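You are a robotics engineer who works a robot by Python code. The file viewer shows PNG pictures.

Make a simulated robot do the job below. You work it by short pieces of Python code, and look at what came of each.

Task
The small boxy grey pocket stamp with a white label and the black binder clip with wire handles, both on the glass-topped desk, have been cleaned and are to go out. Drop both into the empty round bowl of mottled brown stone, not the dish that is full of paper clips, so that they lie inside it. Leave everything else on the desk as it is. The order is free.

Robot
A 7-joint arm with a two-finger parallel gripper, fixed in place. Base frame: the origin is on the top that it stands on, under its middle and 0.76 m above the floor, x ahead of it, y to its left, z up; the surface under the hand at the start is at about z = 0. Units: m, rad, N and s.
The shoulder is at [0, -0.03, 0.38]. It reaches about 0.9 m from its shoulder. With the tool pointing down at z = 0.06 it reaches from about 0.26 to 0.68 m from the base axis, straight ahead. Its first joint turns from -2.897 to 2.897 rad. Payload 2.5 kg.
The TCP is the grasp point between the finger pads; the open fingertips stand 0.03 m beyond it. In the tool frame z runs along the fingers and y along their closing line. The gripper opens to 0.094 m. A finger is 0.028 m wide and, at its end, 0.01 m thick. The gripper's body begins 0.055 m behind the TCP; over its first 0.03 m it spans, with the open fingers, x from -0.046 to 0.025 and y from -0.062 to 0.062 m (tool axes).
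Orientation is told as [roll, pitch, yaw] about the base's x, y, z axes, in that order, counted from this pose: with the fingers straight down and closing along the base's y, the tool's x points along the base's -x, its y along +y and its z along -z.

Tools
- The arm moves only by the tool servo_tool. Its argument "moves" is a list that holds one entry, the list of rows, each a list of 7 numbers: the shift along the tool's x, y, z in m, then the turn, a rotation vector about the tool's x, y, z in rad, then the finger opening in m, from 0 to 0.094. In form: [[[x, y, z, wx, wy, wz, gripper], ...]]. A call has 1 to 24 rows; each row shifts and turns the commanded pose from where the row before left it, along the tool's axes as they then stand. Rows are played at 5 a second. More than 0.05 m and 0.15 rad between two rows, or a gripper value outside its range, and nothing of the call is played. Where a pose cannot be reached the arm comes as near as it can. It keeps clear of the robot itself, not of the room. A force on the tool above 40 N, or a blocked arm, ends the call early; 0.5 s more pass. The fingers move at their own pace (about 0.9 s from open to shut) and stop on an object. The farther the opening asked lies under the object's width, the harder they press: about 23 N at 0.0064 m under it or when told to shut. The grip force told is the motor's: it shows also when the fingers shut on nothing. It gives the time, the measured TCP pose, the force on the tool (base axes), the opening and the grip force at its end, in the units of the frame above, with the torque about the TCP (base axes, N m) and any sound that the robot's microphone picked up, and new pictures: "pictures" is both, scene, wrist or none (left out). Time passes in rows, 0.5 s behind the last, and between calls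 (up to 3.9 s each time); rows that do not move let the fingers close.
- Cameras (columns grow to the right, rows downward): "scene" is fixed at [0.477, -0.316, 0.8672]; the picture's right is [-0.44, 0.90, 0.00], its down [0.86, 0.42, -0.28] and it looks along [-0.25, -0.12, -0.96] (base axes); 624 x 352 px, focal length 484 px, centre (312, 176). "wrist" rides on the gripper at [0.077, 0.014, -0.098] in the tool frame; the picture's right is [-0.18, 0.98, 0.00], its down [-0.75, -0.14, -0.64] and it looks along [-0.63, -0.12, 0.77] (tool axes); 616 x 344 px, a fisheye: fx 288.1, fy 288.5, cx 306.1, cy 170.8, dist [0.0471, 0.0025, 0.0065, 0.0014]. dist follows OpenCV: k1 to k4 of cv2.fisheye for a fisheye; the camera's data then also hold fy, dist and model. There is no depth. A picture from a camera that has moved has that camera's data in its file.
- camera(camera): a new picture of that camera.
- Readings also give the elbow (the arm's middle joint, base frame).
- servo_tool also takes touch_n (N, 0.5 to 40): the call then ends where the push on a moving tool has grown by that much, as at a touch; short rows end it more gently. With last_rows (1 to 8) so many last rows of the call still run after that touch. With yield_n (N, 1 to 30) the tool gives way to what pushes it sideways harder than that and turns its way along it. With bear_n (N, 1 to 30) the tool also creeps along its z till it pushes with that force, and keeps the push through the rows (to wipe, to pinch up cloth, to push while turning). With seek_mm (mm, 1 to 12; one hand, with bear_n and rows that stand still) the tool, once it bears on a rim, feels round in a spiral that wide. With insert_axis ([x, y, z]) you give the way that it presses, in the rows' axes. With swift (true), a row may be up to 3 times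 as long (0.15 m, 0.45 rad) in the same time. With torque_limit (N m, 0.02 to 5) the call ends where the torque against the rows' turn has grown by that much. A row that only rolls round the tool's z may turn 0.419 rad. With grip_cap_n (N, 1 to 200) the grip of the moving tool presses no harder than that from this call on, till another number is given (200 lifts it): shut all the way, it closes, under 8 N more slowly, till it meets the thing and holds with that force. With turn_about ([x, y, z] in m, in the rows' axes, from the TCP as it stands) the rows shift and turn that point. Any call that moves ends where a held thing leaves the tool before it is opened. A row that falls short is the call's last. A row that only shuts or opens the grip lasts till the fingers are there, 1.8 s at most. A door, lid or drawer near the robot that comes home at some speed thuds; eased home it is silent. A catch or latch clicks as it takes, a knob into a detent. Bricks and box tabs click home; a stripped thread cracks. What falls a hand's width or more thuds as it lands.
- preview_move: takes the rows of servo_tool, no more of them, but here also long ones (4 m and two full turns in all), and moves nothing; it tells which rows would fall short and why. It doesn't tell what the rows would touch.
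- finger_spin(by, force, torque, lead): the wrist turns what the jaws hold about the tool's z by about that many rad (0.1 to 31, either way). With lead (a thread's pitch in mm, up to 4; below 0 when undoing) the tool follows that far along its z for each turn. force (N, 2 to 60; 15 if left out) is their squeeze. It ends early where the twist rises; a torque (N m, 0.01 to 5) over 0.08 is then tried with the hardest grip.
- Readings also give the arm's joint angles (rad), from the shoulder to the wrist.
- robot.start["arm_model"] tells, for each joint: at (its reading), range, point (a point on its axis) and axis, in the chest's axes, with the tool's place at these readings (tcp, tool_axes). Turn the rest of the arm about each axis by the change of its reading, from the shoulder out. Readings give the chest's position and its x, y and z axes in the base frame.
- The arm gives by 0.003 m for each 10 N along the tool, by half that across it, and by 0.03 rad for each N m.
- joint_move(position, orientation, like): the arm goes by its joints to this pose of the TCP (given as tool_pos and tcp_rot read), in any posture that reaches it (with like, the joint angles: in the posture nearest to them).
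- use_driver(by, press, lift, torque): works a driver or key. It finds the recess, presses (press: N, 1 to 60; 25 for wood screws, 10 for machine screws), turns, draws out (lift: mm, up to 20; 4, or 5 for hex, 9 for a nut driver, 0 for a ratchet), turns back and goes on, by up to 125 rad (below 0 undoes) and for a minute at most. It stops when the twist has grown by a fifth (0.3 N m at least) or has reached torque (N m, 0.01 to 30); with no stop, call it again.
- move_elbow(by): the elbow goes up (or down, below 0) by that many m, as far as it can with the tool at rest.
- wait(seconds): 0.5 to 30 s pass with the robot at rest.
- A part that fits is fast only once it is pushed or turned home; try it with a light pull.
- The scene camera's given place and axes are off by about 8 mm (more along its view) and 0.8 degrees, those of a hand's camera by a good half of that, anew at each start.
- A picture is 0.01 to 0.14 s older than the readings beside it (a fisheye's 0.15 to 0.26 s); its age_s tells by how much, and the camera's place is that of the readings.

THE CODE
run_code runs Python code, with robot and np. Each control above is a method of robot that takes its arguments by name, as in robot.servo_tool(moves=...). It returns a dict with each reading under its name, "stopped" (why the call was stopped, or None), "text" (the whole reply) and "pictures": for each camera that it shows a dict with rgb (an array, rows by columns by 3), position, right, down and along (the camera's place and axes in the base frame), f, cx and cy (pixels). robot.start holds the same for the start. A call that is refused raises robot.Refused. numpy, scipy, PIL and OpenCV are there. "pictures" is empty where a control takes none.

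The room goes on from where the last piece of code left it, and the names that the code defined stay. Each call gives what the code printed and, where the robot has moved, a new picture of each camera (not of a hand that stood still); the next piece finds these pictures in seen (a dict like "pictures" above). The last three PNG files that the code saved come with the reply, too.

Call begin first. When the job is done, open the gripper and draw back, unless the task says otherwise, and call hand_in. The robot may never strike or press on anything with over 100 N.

Request:
begin()

```text
The code runs in /workdir/runs/start0.
time: 0.0
tool_pos: [0.0356, -0.3667, 0.284]
tcp_rot: [0.0, 0.003, 0.0]
contact_force: [1.0, -0.1, -0.1]
wrist_torque: [-0.03, 0.02, 0.0]
gripper_width: 0.094
gripper_force: 0.0
joint angles: [1.464, 0.223, 0.002, 2.285, -0.003, 0.634, -1.459]
elbow: [0.0108, -0.1458, 0.7276]
chest position: [0.0005, -0.0002, 0.3794]
chest axes: [[1.0, 0.0, 0.0], [0.0, 1.0, 0.0], [0.0, 0.0, 1.0]]
at 0 s; pictures: scene, wrist
```

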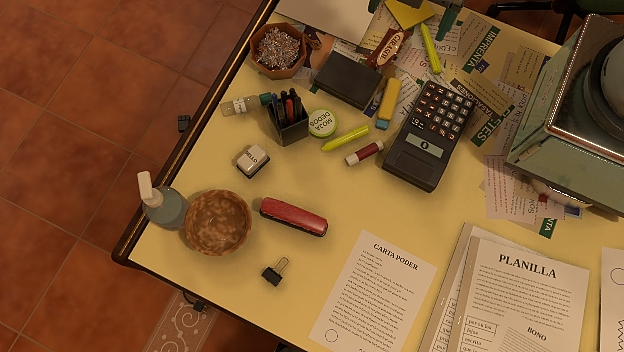

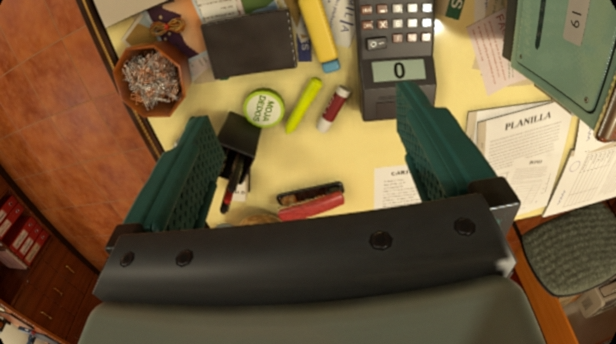

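```python
from PIL import Image
import cv2, json
s=robot.start
for k,v in s.items():
    if k=='pictures':
        for c,p in v.items():
            print(c,{a:(b if a!='rgb' else b.shape) for a,b in p.items()})
    else: print(k,v)
im=s['pictures']['scene']['rgb']
Image.fromarray(im[90:330,110:400]).resize((1160,960),Image.LANCZOS).save('a.png')
Image.fromarray(im).resize((1560,880),Image.LANCZOS).save('b.png')
```

```text
stopped None
text time: 0.0
tool_pos: [0.0356, -0.3667, 0.284]
tcp_rot: [0.0, 0.003, 0.0]
contact_force: [1.0, -0.1, -0.1]
wrist_torque: [-0.03, 0.02, 0.0]
gripper_width: 0.094
gripper_force: 0.0
joint angles: [1.464, 0.223, 0.002, 2.285, -0.003, 0.634, -1.459]
elbow: [0.0108, -0.1458, 0.7276]
chest position: [0.0005, -0.0002, 0.3794]
chest axes: [[1.0, 0.0, 0.0], [0.0, 1.0, 0.0], [0.0, 0.0, 1.0]]
time 0.0
tool_pos [0.0356, -0.3667, 0.284]
tcp_rot [0.0, 0.003, 0.0]
contact_force [1.0, -0.1, -0.1]
wrist_torque [-0.03, 0.02, 0.0]
gripper_width 0.094
gripper_force 0.0
joint angles [1.464, 0.223, 0.002, 2.285, -0.003, 0.634, -1.459]
elbow [0.0108, -0.1458, 0.7276]
chest position [0.0005, -0.0002, 0.3794]
chest axes [[1.0, 0.0, 0.0], [0.0, 1.0, 0.0], [0.0, 0.0, 1.0]]
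scene {'position': array([ 0.477 , -0.316 ,  0.8672]), 'right': array([-0.4358,  0.9001,  0.    ]), 'down': array([ 0.8636,  0.4181, -0.2817]), 'along': array([-0.2535, -0.1228, -0.9595]), 'f': 483.6, 'cx': 312.0, 'cy': 176.0, 'age_s': 0.047, 'rgb': (352, 624, 3)}
wrist {'position': array([-0.0403, -0.3522,  0.3827]), 'right': array([ 0.1839,  0.983 , -0.0026]), 'down': array([ 0.7559, -0.1397,  0.6396]), 'along': array([ 0.6283, -0.1196, -0.7687]), 'f': 288.1, 'cx': 306.1, 'cy': 170.8, 'fy': 288.5, 'dist': array([0.0471, 0.0025, 0.0065, 0.0014]), 'model': 'fisheye', 'age_s': 0.228, 'rgb': (344, 616, 3)}
arm_model {'at': [1.4652, 0.22288, 0.00244, 2.28481, -0.00401, 0.63338, -1.45944], 'range': [[-2.86234, 2.86234], [-1.46608, 2.05949], [-2.56563, 2.56563], [0.03491, 2.56563], [-2.86234, 2.86234], [-2.00713, 2.00713], [-3.00197, 3.00197]], 'point': [[0.0, -0.03, -0.11], [0.0, -0.03, 0.0], [0.0026, -0.0541, 0.107], [0.0124, -0.1465, 0.3484], [0.0223, -0.2375, 0.2869], [0.0365, -0.3673, 0.1092], [0.0364, -0.3674, 0.0392]], 'axis': [[0.0, 0.0, -1.0], [0.9944, 0.1055, 0.0], [0.0233, -0.2198, 0.9753], [0.9942, 0.1078, 0.0005], [0.0643, -0.5888, -0.8057], [0.9938, 0.111, -0.0018], [-0.0018, -0.0008, -1.0]], 'slides': [False, False, False, False, False, False, False], 'tcp': [0.0362, -0.3675, -0.0958], 'tool_axes': [[-1.0, 0.0001, 0.0018], [0.0001, 1.0, -0.0008], [-0.0018, -0.0008, -1.0]]}
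at 0 s; pictures: a.png, b.png
```

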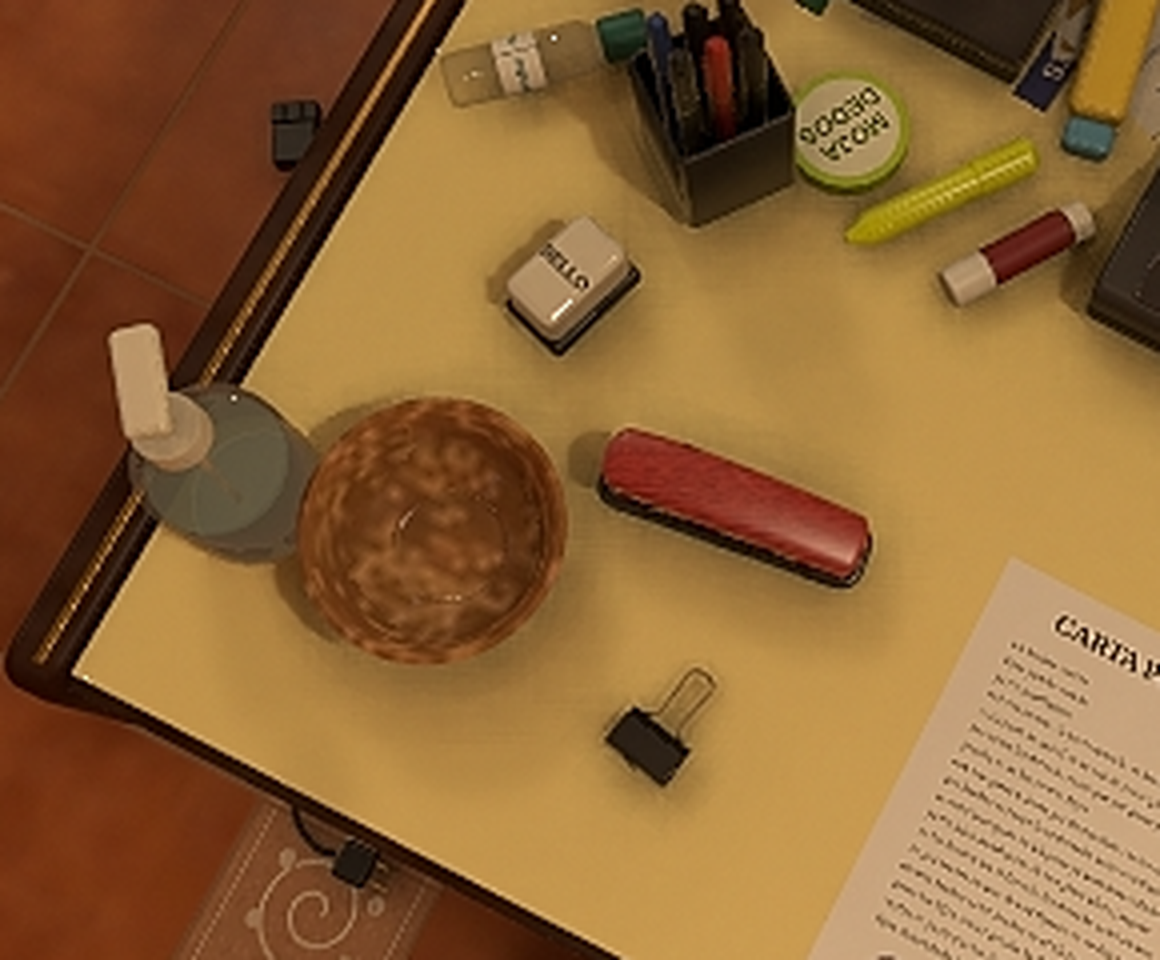

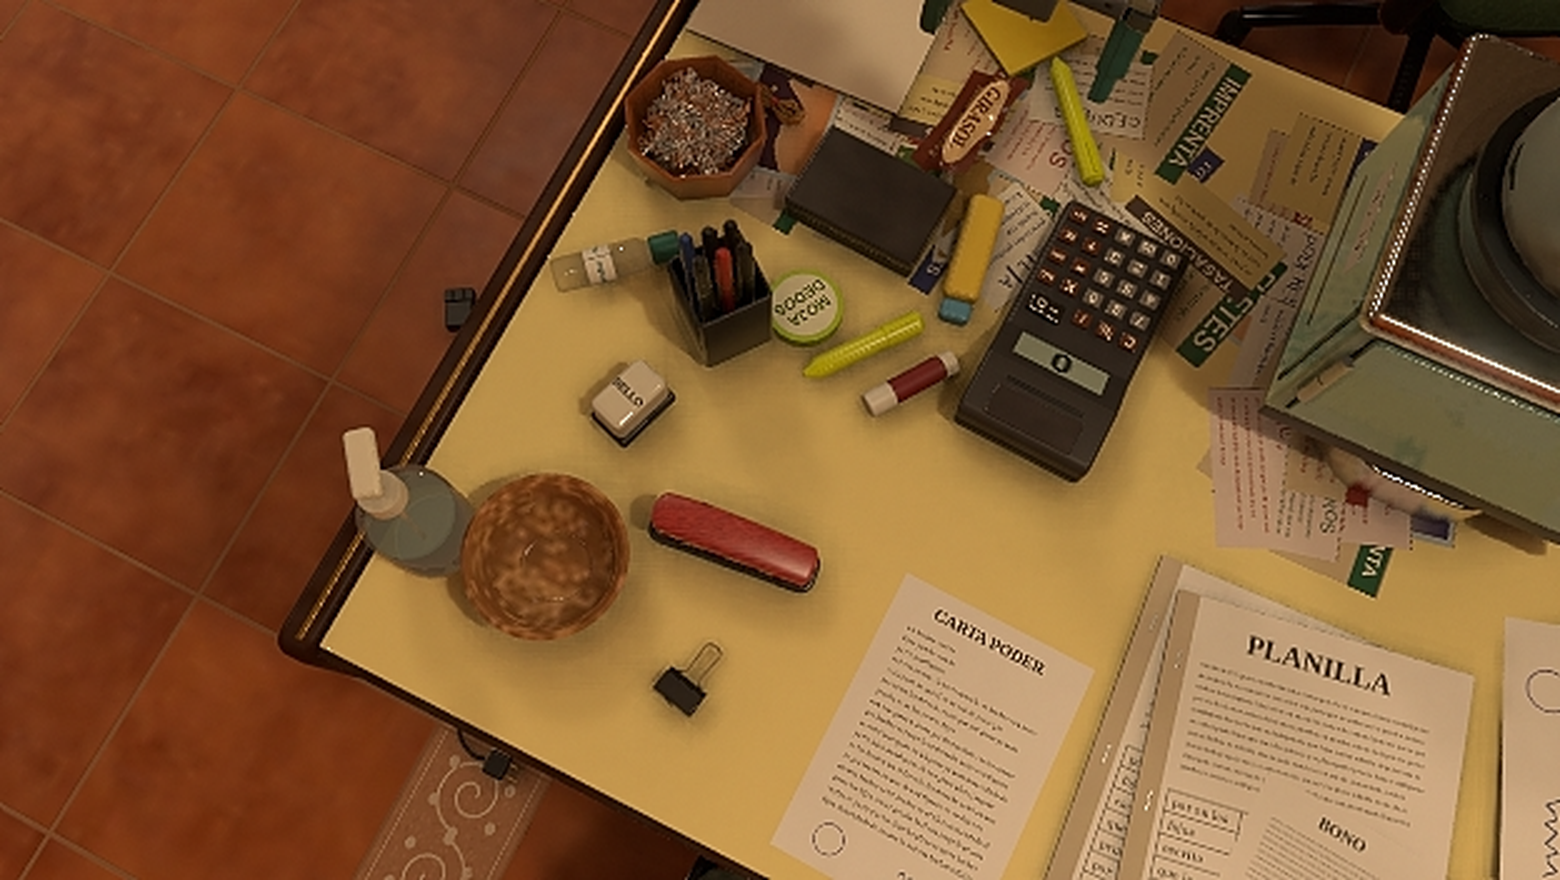

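```python
from scipy.spatial.transform import Rotation as Rot
def ray(p,u,v):
    if p.get('model')=='fisheye':
        K=np.array([[p['f'],0,p['cx']],[0,p['fy'],p['cy']],[0,0,1]])
        xd=(u-p['cx'])/p['f']; yd=(v-p['cy'])/p['fy']; td=np.hypot(xd,yd); t=td; k=p['dist']
        for _ in range(30): t=td/(1+k[0]*t**2+k[1]*t**4+k[2]*t**6+k[3]*t**8)
        d=np.array([np.sin(t)*xd/max(td,1e-9),np.sin(t)*yd/max(td,1e-9),np.cos(t)])
    else:
        d=np.array([(u-p['cx'])/p['f'],(v-p['cy'])/p['f'],1])
    d=d[0]*np.array(p['right'])+d[1]*np.array(p['down'])+d[2]*np.array(p['along'])
    return d/np.linalg.norm(d)
def onz(p,u,v,z=0):
    d=ray(p,u,v); o=np.array(p['position']); return o+d*(z-o[2])/d[2]
def proj(p,P):
    P=np.asarray(P,float)-np.array(p['position'])
    x=P@np.array(p['right']);y=P@np.array(p['down']);z=P@np.array(p['along'])
    if p.get('model')=='fisheye':
        r=np.hypot(x,y); t=np.arctan2(r,z); k=p['dist']
        td=t*(1+k[0]*t**2+k[1]*t**4+k[2]*t**6+k[3]*t**8)
        return np.stack([p['cx']+p['f']*td*x/np.maximum(r,1e-9),p['cy']+p['fy']*td*y/np.maximum(r,1e-9)],-1)
    return np.stack([p['cx']+p['f']*x/z,p['cy']+p['f']*y/z],-1)
S0=s['pictures']['scene'];W0=s['pictures']['wrist']
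def c4(x,y): return (110+x/4-0.5,90+y/4-0.5)
for n,(x,y),z in [('stamp top',(567,272),.025),('stamp b1',(560,355),0),('stamp b2',(642,275),0),('stamp b3',(505,305),0),('clip',(648,745),.008),('clip handle',(705,675),0.005),('bowl rim c',(432,530),.04),('bowl l',(298,530),.04),('bowl r',(568,530),.04),('bottle pump',(135,380),.15),('bottle base',(260,500),0),('stapler a',(605,470),.03),('stapler b',(870,555),.03),('pen corner',(695,225),0),('pen top',(690,160),.09)]:
    print(n,onz(S0,*c4(x,y),z).round(4))
R0=np.diag([-1.,1,-1])
def Rof(rpy): return Rot.from_euler('xyz',rpy).as_matrix()@R0
print(Rof(s['tcp_rot']))
```

```text
stamp top [ 0.2712 -0.5396  0.025 ]
stamp b1 [ 0.3027 -0.5301  0.    ]
stamp b2 [ 0.251  -0.5136  0.    ]
stamp b3 [ 0.2923 -0.5648  0.    ]
clip [ 0.4442 -0.4105  0.008 ]
clip handle [ 0.406  -0.4021  0.005 ]
bowl rim c [ 0.4047 -0.5332  0.04  ]
bowl l [ 0.43   -0.5854  0.04  ]
bowl r [ 0.379  -0.4801  0.04  ]
bottle pump [ 0.4129 -0.6354  0.15  ]
bottle base [ 0.4233 -0.6211  0.    ]
stapler a [ 0.3469 -0.4799  0.03  ]
stapler b [ 0.3301 -0.358   0.03  ]
pen corner [ 0.2177 -0.5024  0.    ]
pen top [ 0.219  -0.4984  0.09  ]
[[-0.9999955  0.        -0.003    ]
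 [ 0.         1.         0.       ]
 [ 0.003      0.        -0.9999955]]
at 0 s; pictures: none, as the robot has not moved
```

```python
state=dict(s); 
log=[]
def Ryaw(y): return Rot.from_euler('z',y).as_matrix()@R0
def cur(): return np.array(state['tool_pos']),Rof(state['tcp_rot'])
def mkrows(p0,Ra,p1,Rb,g,step=0.03,rstep=0.12,n=None):
    rv=Rot.from_matrix(Ra.T@Rb).as_rotvec()
    if n is None: n=max(1,int(np.ceil(max(np.linalg.norm(p1-p0)/step,np.linalg.norm(rv)/rstep))))
    rows=[];R=Ra.copy()
    for i in range(n):
        d=R.T@(p1-p0)/n
        rows.append([*map(float,d),*map(float,rv/n),float(g)])
        R=R@Rot.from_rotvec(rv/n).as_matrix()
    return rows
def brief(r):
    print('t',r['time'],'pos',r['tool_pos'],'rot',r['tcp_rot'],'F',r['contact_force'],'w',r['gripper_width'],'gf',r['gripper_force'],'stop',r['stopped'],'q',r['joint angles'])
    extra=[l for l in r['text'].split('\n') if not l.startswith(('time','tool_pos','tcp_rot','contact_force','wrist_torque','gripper_','joint angles','elbow','chest'))]
    if extra: print('  ',extra)
def servo(rows,**kw):
    global state
    r=robot.servo_tool(moves=[rows],**kw); state=r; brief(r); return r
G=0.094
def goto(p,R=None,g=None,step=0.03,rstep=0.12,**kw):
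    global G
    if g is not None: G=g
    p0,Ra=cur()
    if R is None: R=Ra
    rows=mkrows(p0,Ra,np.array(p,float),R,G,step,rstep)
    for i in range(0,len(rows),24):
        r=servo(rows[i:i+24],**kw)
        if r['stopped']: break
    return r
def snap(c='wrist'):
    r=robot.camera(camera=c); p=r['pictures'][c]; log.append((c,p,dict(state))); return p
def show(p,name,box=None,k=2.5):
    im=Image.fromarray(p['rgb'])
    if box: im=im.crop(box)
    im.resize((int(im.width*k),int(im.height*k)),Image.LANCZOS).save(name)
goto([0.22,-0.42,0.30],Ryaw(0))
goto([0.31,-0.50,0.28],Ryaw(0))
W1=snap(); show(W1,'a.png')
```

```text
t 1.9 pos [0.2208, -0.4203, 0.3011] rot [0.0, 0.005, 0.0] F [0.5, 1.2, 0.3] w 0.094 gf 0.1 stop None q [1.108, 0.428, 0.066, 1.888, -0.042, 0.829, -1.019]
   ["joints allow a turn about the tool's z of: [5.061, -2.967]"]
t 3.4 pos [0.3101, -0.4997, 0.2805] rot [-0.001, -0.006, 0.0] F [-0.3, -0.2, -0.1] w 0.094 gf 0.2 stop None q [1.031, 0.723, 0.066, 1.424, -0.047, 0.991, -0.956]
   ["joints allow a turn about the tool's z of: [4.538, -2.618]"]
at 3 s; pictures: scene, wrist, a.png
```

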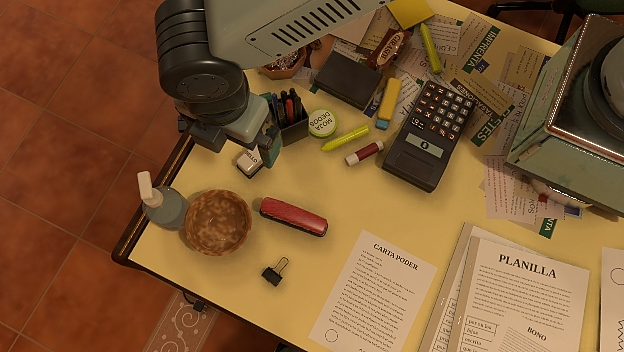

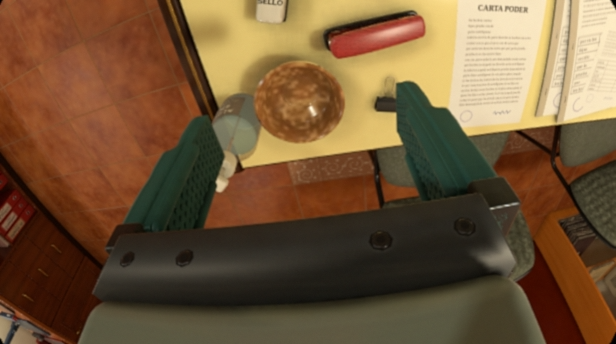

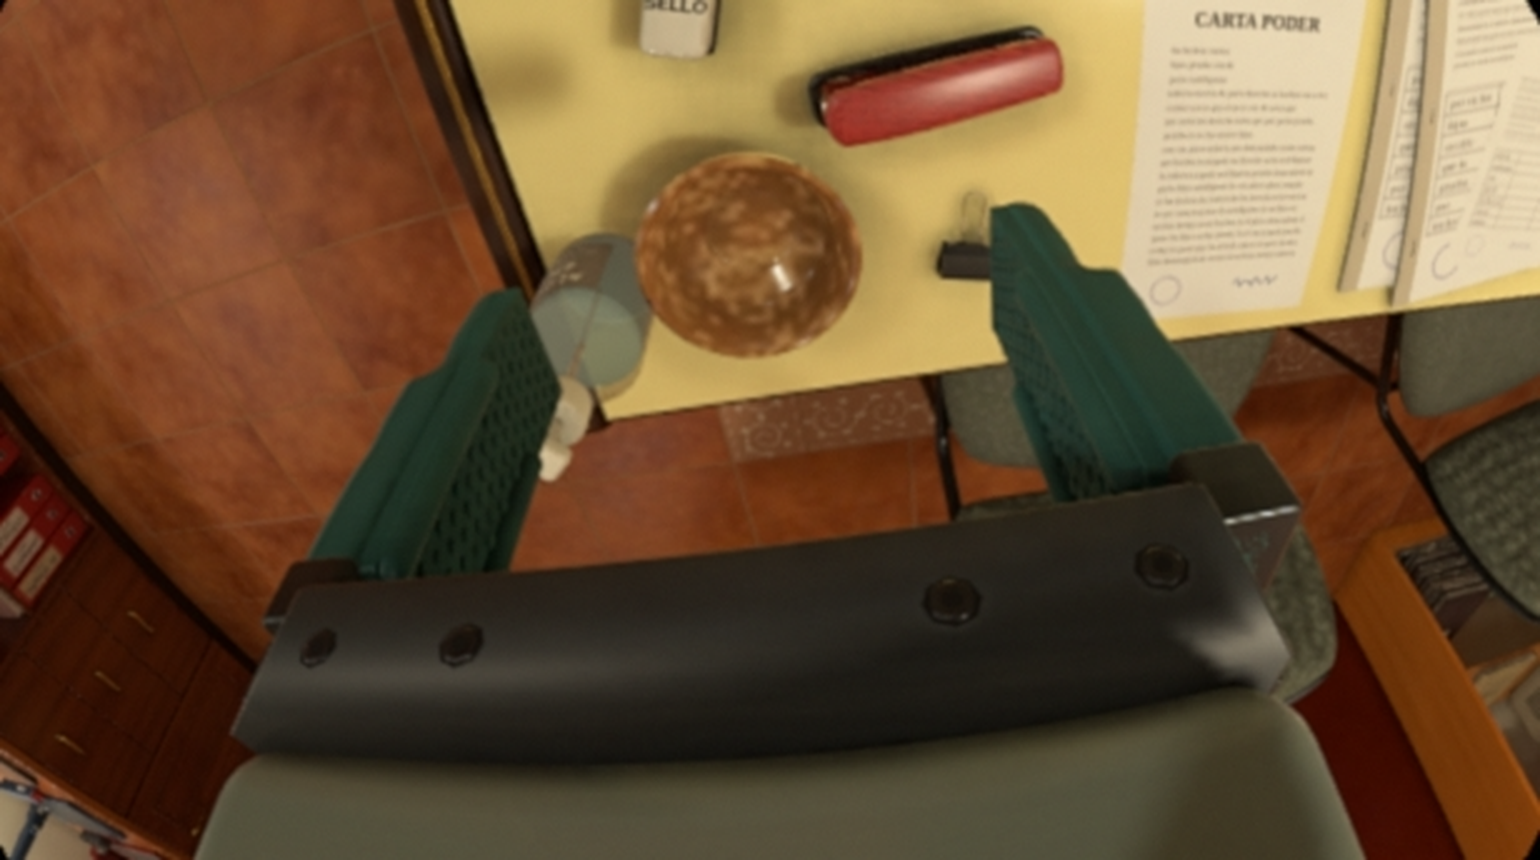

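```python
goto([0.17,-0.52,0.26],Ryaw(0))
W2=snap(); show(W2,'a.png')
goto([0.17,-0.42,0.26],Ryaw(-0.5))
W3=snap(); show(W3,'b.png')
```

```text
t 4.8 pos [0.1709, -0.5207, 0.2596] rot [0.0, 0.0, 0.003] F [0.3, 0.5, -0.5] w 0.094 gf 0.1 stop None q [1.274, 0.648, 0.052, 1.639, -0.04, 0.855, -1.206]
   ["joints allow a turn about the tool's z of: [5.061, -2.443]"]
t 6.2 pos [0.1697, -0.4202, 0.2592] rot [-0.003, 0.002, -0.504] F [-0.3, -0.1, 0.0] w 0.094 gf 0.0 stop None q [1.098, 0.449, -0.077, 2.014, 0.047, 0.681, -0.7]
   ["joints allow a turn about the tool's z of: [4.712, -3.316]"]
at 6 s; pictures: scene, wrist, a.png, b.png
```

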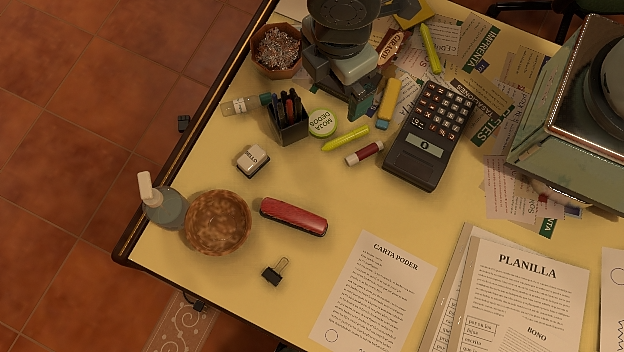

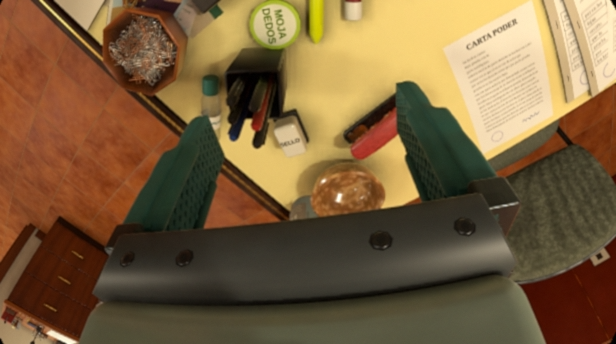

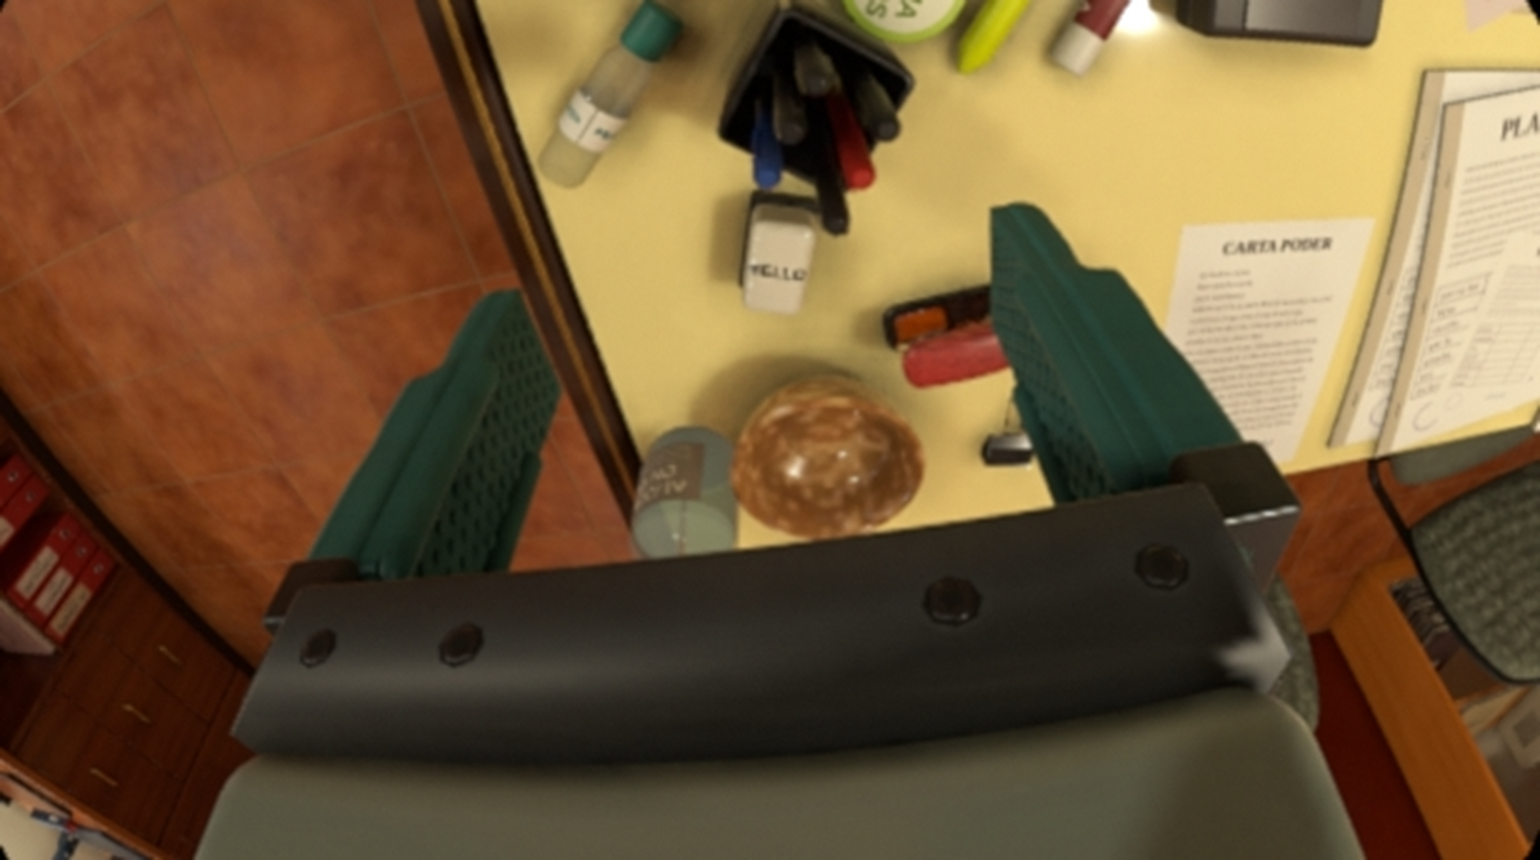

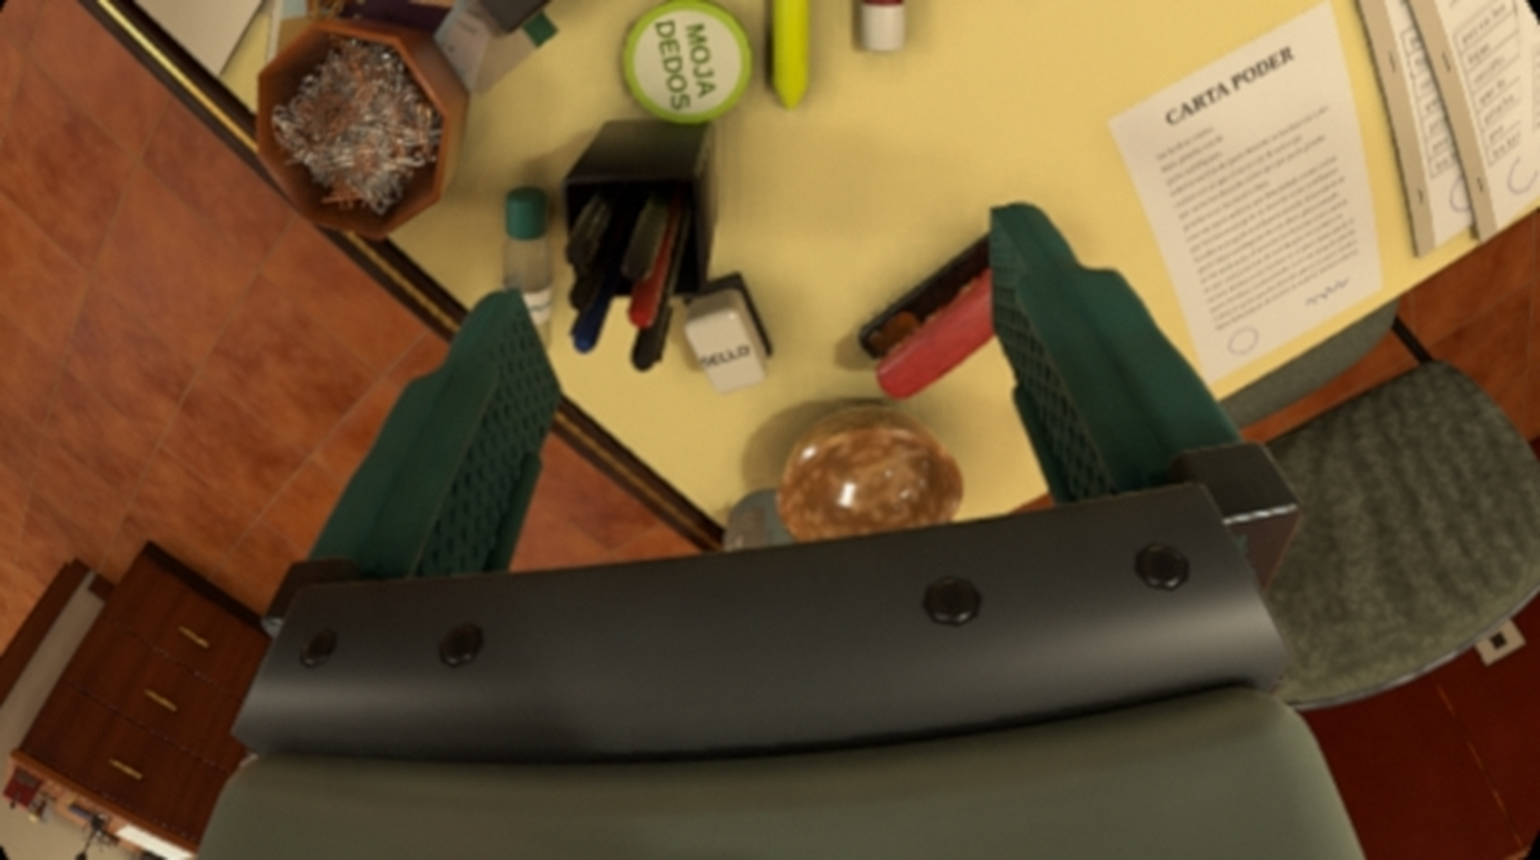

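```python
def tri(obs):
    A=np.zeros((3,3));b=np.zeros(3);L=[]
    for p,(u,v) in obs:
        d=ray(p,u,v);o=np.array(p['position']);M=np.eye(3)-np.outer(d,d);A+=M;b+=M@o;L.append((M,o))
    P=np.linalg.solve(A,b)
    return P.round(4),[round(float(np.linalg.norm(M@(P-o))),4) for M,o in L]
def w(x,y,k=2.5): return (x/k-0.5,y/k-0.5)
def b25(x,y): return w(x,y)
print('SELLO',tri([(S0,c4(565,268)),(W1,w(676,4)),(W2,w(778,272)),(W3,w(725,356))]))
print('SELLO wrist only',tri([(W1,w(676,4)),(W2,w(778,272)),(W3,w(725,356))]))
print('blue pen',tri([(S0,c4(657,20)),(W2,w(767,178)),(W3,w(583,343))]))
print('red pen',tri([(S0,c4(717,45)),(W2,w(860,178)),(W3,w(640,317))]))
print('black pen',tri([(W2,w(835,224)),(W3,w(643,360))]))
print('bowl',tri([(S0,c4(432,530)),(W1,w(749,256)),(W2,w(828,462))]))
print('paper corner',tri([(S0,b25(907,574)),(W2,w(1183,226)),(W3,w(1109,122))]))
print('paper corner2',tri([(S0,b25(1094,668)),(W2,w(1375,218)),(W3,w(1329,1))]))
print('desk corner',tri([(S0,c4(73,675)),(W1,w(609,420))]))
print('hl tip',tri([(S0,c4(848,238)),(W2,w(964,70)),(W3,w(792,106))]))
print('pump',tri([(S0,c4(150,430)),(W1,w(555,460))]))
print('cup corners',tri([(S0,c4(792,115)),(W2,w(912,80)),(W3,w(695,180))]),tri([(W2,w(722,135)),(W3,w(572,290))]), tri([(W2,w(785,10)),(W3,w(567,182))]))
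for nm,p,pts in [('W2',W2,[(752,192),(820,198),(740,285)]),('W3',W3,[(740,274),(773,352)])]:
    for q in pts: print(nm,q,onz(p,*w(*q),0.003).round(4))
show(S0,'a.png',(225,75,325,190),9)
```

```text
SELLO (array([ 0.2682, -0.5362,  0.0208]), [0.0062, 0.0017, 0.0031, 0.0015])
SELLO wrist only (array([ 0.2672, -0.5337,  0.0223]), [0.0007, 0.0008, 0.0002])
blue pen (array([ 0.1792, -0.5263,  0.1222]), [0.0055, 0.004, 0.0017])
red pen (array([ 0.1819, -0.4955,  0.1316]), [0.006, 0.004, 0.0023])
black pen (array([ 0.1937, -0.5023,  0.1372]), [0.0005, 0.0005])
bowl (array([ 0.4026, -0.5293,  0.0271]), [0.0071, 0.0025, 0.0048])
paper corner (array([ 0.2924, -0.2935, -0.0094]), [0.0087, 0.006, 0.0047])
paper corner2 (array([ 0.296 , -0.1476, -0.0021]), [0.0083, 0.0076, 0.0045])
desk corner (array([ 0.529 , -0.6577, -0.0124]), [0.0027, 0.0027])
hl tip (array([ 0.1868, -0.4266, -0.0086]), [0.0089, 0.0052, 0.0049])
pump (array([ 0.4272, -0.6208,  0.1438]), [0.0016, 0.0016])
cup corners (array([ 0.1698, -0.4657,  0.0652]), [0.0074, 0.0054, 0.0028]) (array([ 0.1729, -0.5396,  0.0726]), [0.0021, 0.0021]) (array([ 0.1333, -0.5066,  0.0618]), [0.0014, 0.0014])
W2 (752, 192) [ 0.228  -0.5394  0.003 ]
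W2 (820, 198) [ 0.2376 -0.5053  0.003 ]
W2 (740, 285) [ 0.2809 -0.5567  0.003 ]
W3 (740, 274) [ 0.2407 -0.5007  0.003 ]
W3 (773, 352) [ 0.2924 -0.5194  0.003 ]
at 6 s; pictures: a.png
```

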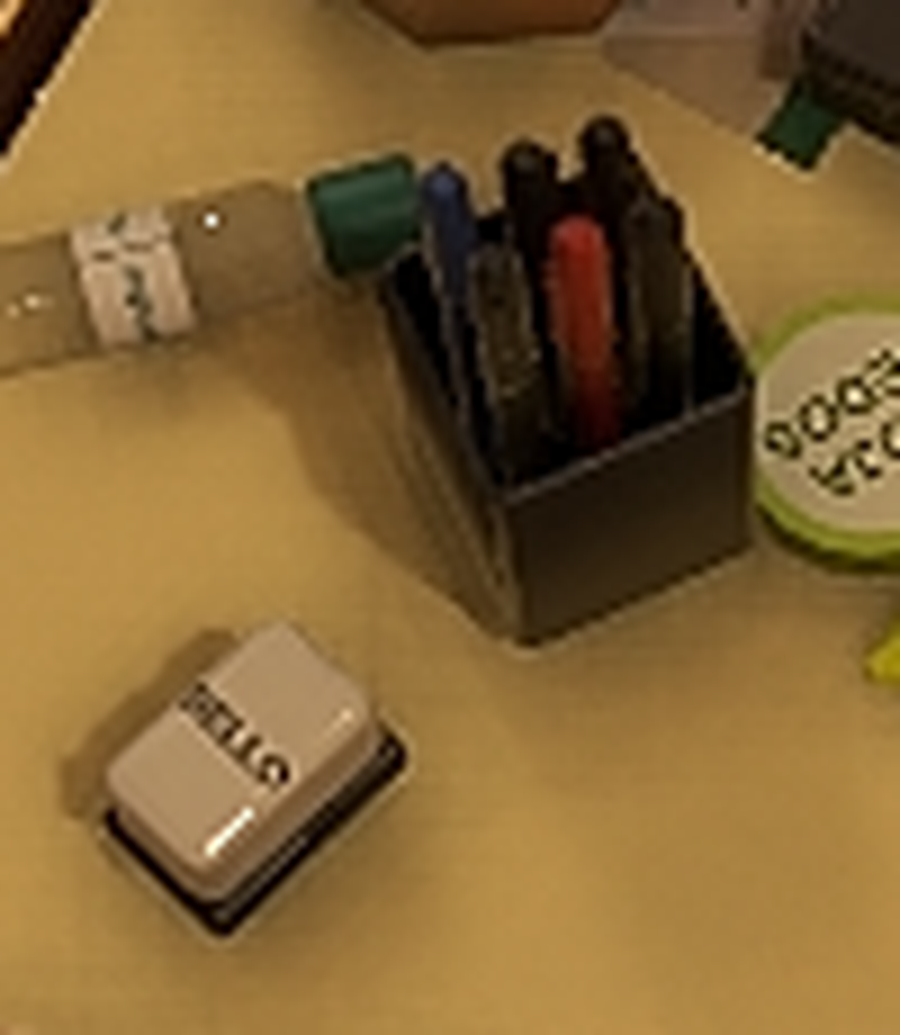

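```python
goto([0.33,-0.40,0.24],Ryaw(-0.22))
W4=snap(); show(W4,'a.png')
goto([0.42,-0.40,0.12],Ryaw(-0.22))
W5=snap(); show(W5,'b.png')
```

```text
t 7.9 pos [0.3293, -0.4003, 0.2411] rot [0.003, -0.002, -0.219] F [0.5, 0.4, -0.6] w 0.094 gf 0.2 stop None q [0.871, 0.627, 0.033, 1.752, -0.021, 0.763, -0.611]
   ["joints allow a turn about the tool's z of: [4.538, -3.142]"]
t 9.5 pos [0.4194, -0.3999, 0.1188] rot [-0.001, 0.005, -0.22] F [-0.2, 0.8, -0.3] w 0.094 gf 0.0 stop None q [0.728, 0.986, 0.014, 1.468, -0.023, 0.693, -0.483]
   ["joints allow a turn about the tool's z of: [4.189, -3.142]"]
at 9 s; pictures: scene, wrist, a.png, b.png
```

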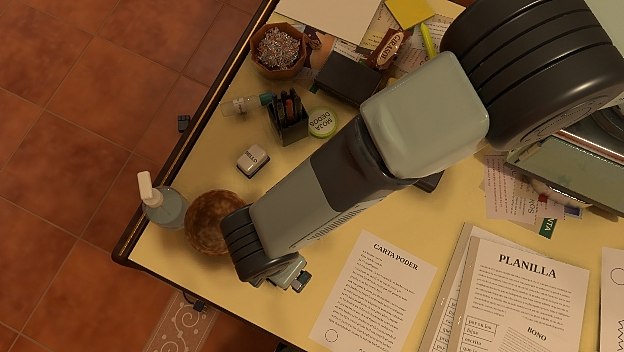

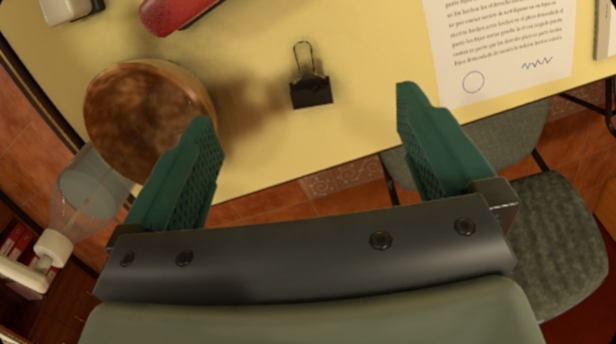

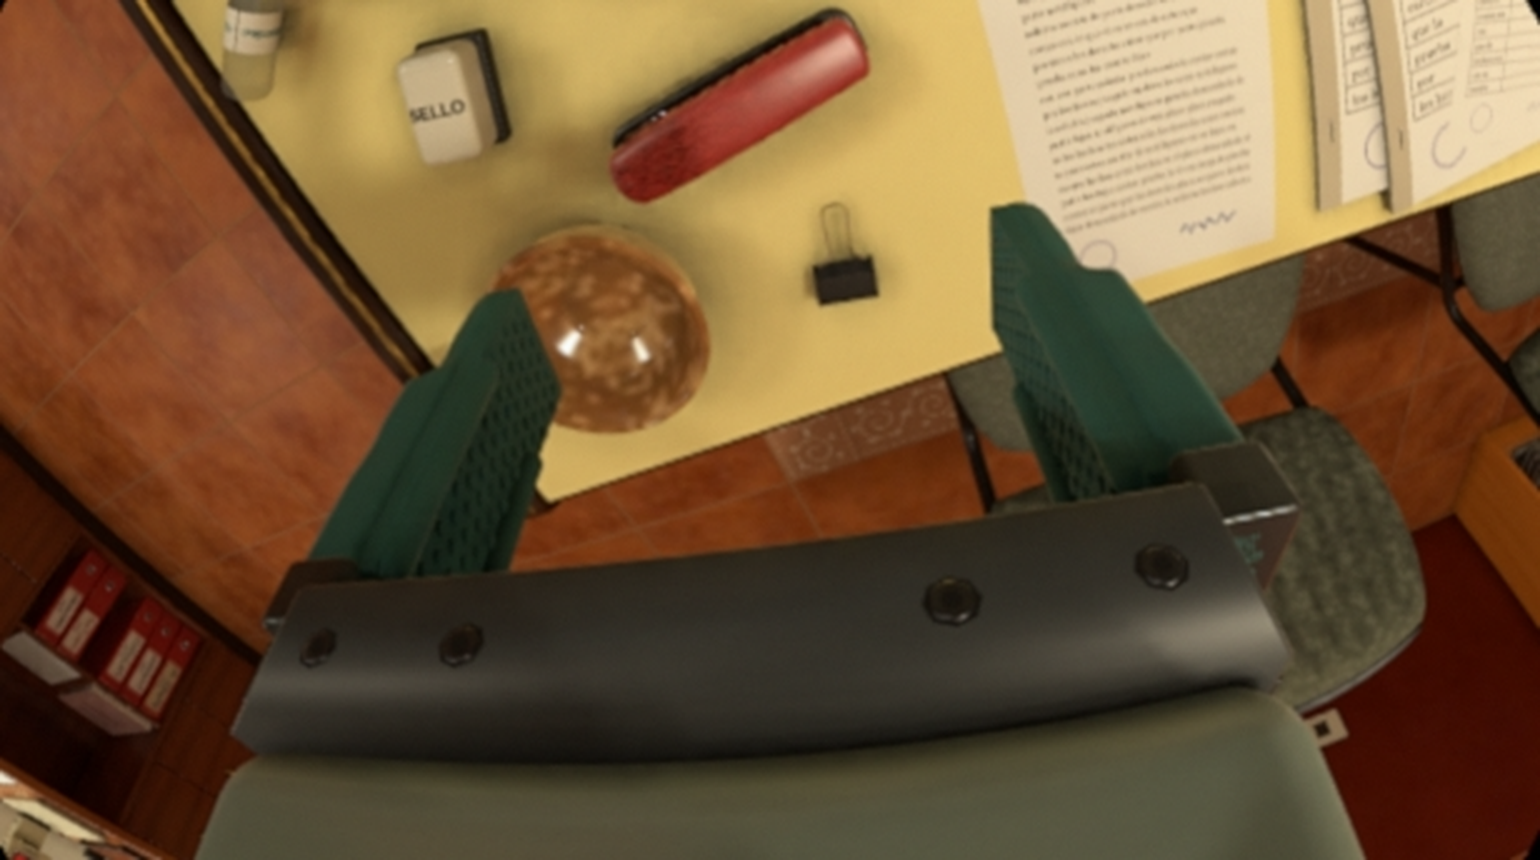

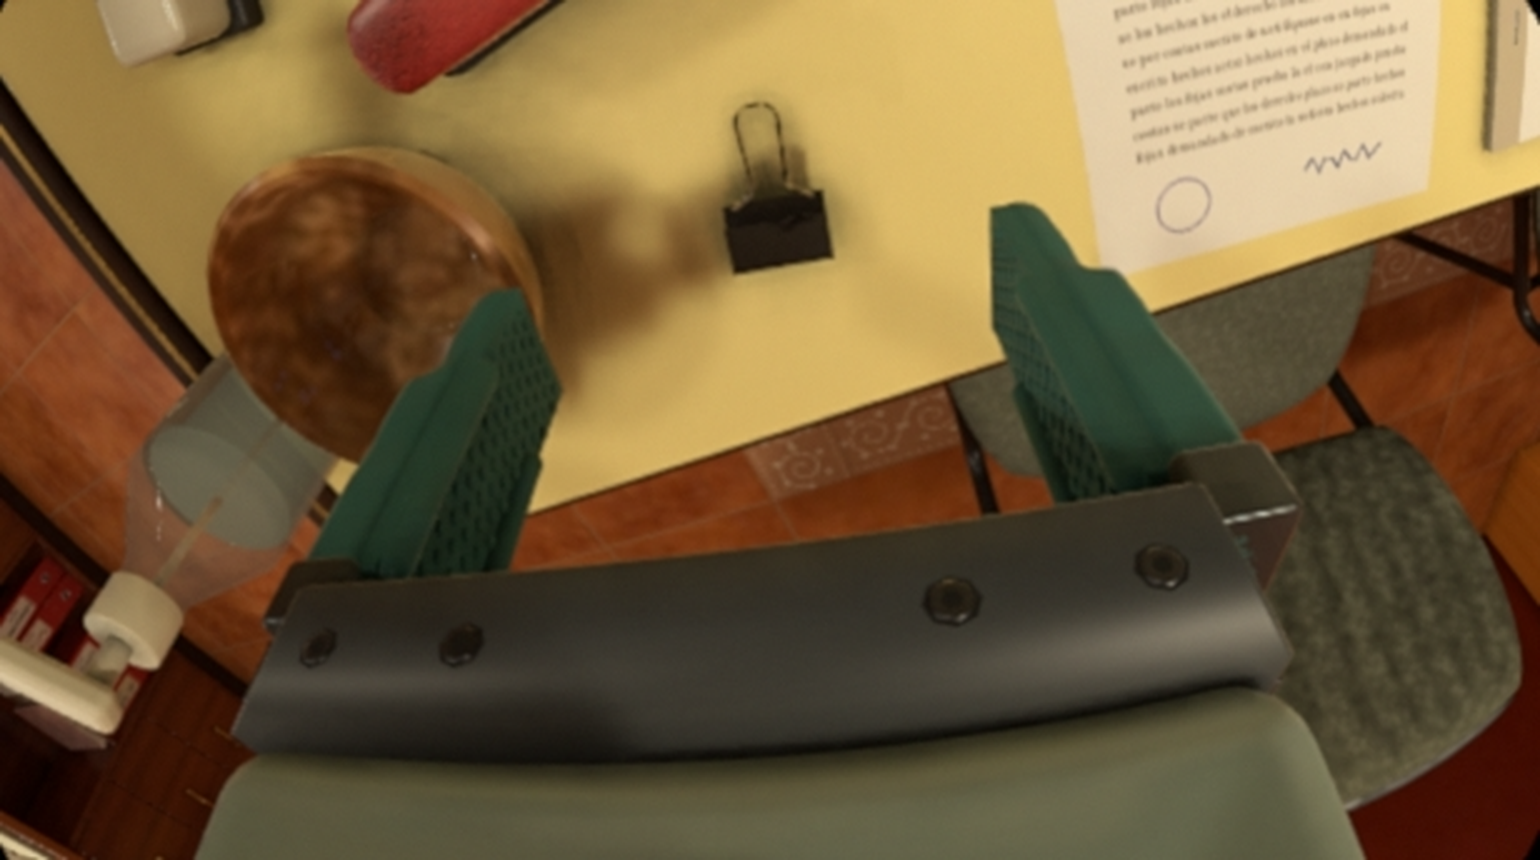

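```python
print('clip far L',tri([(W4,w(820,305)),(W5,w(734,273))]))
print('clip far R',tri([(W4,w(878,295)),(W5,w(833,257))]))
print('clip near L',tri([(W4,w(813,267)),(W5,w(724,209))]))
print('clip near R',tri([(W4,w(872,257)),(W5,w(823,191))]))
print('handle tip',tri([(W4,w(833,204)),(W5,w(757,103))]))
print('circle',tri([(W1,w(1165,290)),(W3,w(1243,341)),(W4,w(1098,256)),(W5,w(1184,204))]))
print('circle scene',onz(S0,*b25(828,839),0))
print('paper corner',tri([(W1,w(1302,303)),(W3,w(1383,289)),(W4,w(1275,238)),(W5,w(1427,189))]))
print('SELLO',tri([(W1,w(676,4)),(W2,w(778,272)),(W3,w(725,356)),(W4,w(438,112))]))
p,R=cur()
for x in(-.014,-.007,0,.007,.014):
    print(x,[((proj(W5,p+R@np.array([x,y,0.03]))+.5)*2.5).round() for y in(-.047,.047)])
show(W5,'a.png',(270,25,360,125),9)
```

```text
clip far L (array([ 0.433 , -0.4151,  0.0315]), [0.0001, 0.0001])
clip far R (array([ 0.4412, -0.3872,  0.0272]), [0.0003, 0.0003])
clip near L (array([ 0.4183, -0.4123,  0.0187]), [0.0001, 0.0001])
clip near R (array([ 0.4243, -0.3834,  0.0188]), [0.0001, 0.0001])
handle tip (array([ 0.3959, -0.3922,  0.0059]), [0.0001, 0.0001])
circle (array([ 0.4806, -0.2666, -0.0029]), [0.0019, 0.0014, 0.0023, 0.0009])
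circle scene [ 0.48834497 -0.27515576  0.        ]
paper corner (array([ 0.4997, -0.1582,  0.0057]), [0.0013, 0.0017, 0.003, 0.0015])
SELLO (array([ 0.2676, -0.5343,  0.023 ]), [0.0004, 0.0017, 0.0009, 0.0028])
-0.014 [array([574., 405.]), array([986., 343.])]
-0.007 [array([563., 381.]), array([986., 316.])]
0 [array([553., 356.]), array([986., 287.])]
0.007 [array([542., 330.]), array([985., 258.])]
0.014 [array([530., 303.]), array([984., 226.])]
at 9 s; pictures: a.png
```

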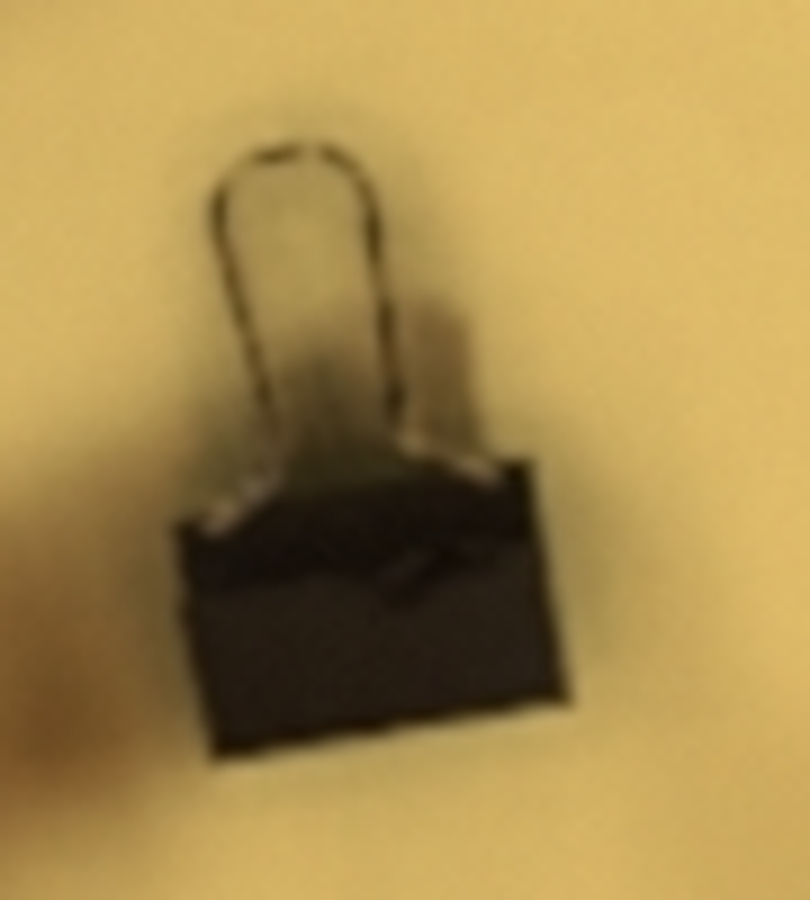

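```python
for nm,p,pts in [('W5',W5,[(734,273,.014),(833,257,.014),(724,209,.003),(823,191,.003),(757,103,.004)]),('W4',W4,[(820,305,.014),(878,295,.014),(813,267,.003),(872,257,.003),(833,204,.004)])]:
    print(nm,[onz(p,*w(*q[:2]),q[2]).round(4) for q in pts])
print(tri([(W1,w(940,277)),(W4,w(820,305)),(W5,w(734,273)),(W2,w(984,464))]))
print(tri([(W1,w(974,190)),(W4,w(833,204)),(W5,w(757,103))]))
goto([0.434,-0.402,0.075],Ryaw(-0.25),g=0.06,step=0.02)
W6=snap(); show(W6,'a.png')
```

```text
W5 [array([ 0.441 , -0.4196,  0.014 ]), array([ 0.4478, -0.3888,  0.014 ]), array([ 0.4238, -0.4157,  0.003 ]), array([ 0.4303, -0.3847,  0.003 ]), array([ 0.3963, -0.3923,  0.004 ])]
W4 [array([ 0.4429, -0.4176,  0.014 ]), array([ 0.4488, -0.3876,  0.014 ]), array([ 0.4263, -0.4144,  0.003 ]), array([ 0.4325, -0.384 ,  0.003 ]), array([ 0.3967, -0.3924,  0.004 ])]
(array([ 0.4469, -0.4205,  0.0029]), [0.0007, 0.0025, 0.0021, 0.0019])
(array([ 0.4013, -0.3942, -0.0116]), [0.001, 0.002, 0.0015])
t 10.4 pos [0.4354, -0.4017, 0.0751] rot [-0.003, -0.003, -0.249] F [0.1, -0.3, -0.3] w 0.0602 gf 0.0 stop None q [0.712, 1.096, 0.009, 1.384, -0.012, 0.656, -0.452]
   ["joints allow a turn about the tool's z of: [4.189, -3.142]"]
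at 10 s; pictures: scene, wrist, a.png
```

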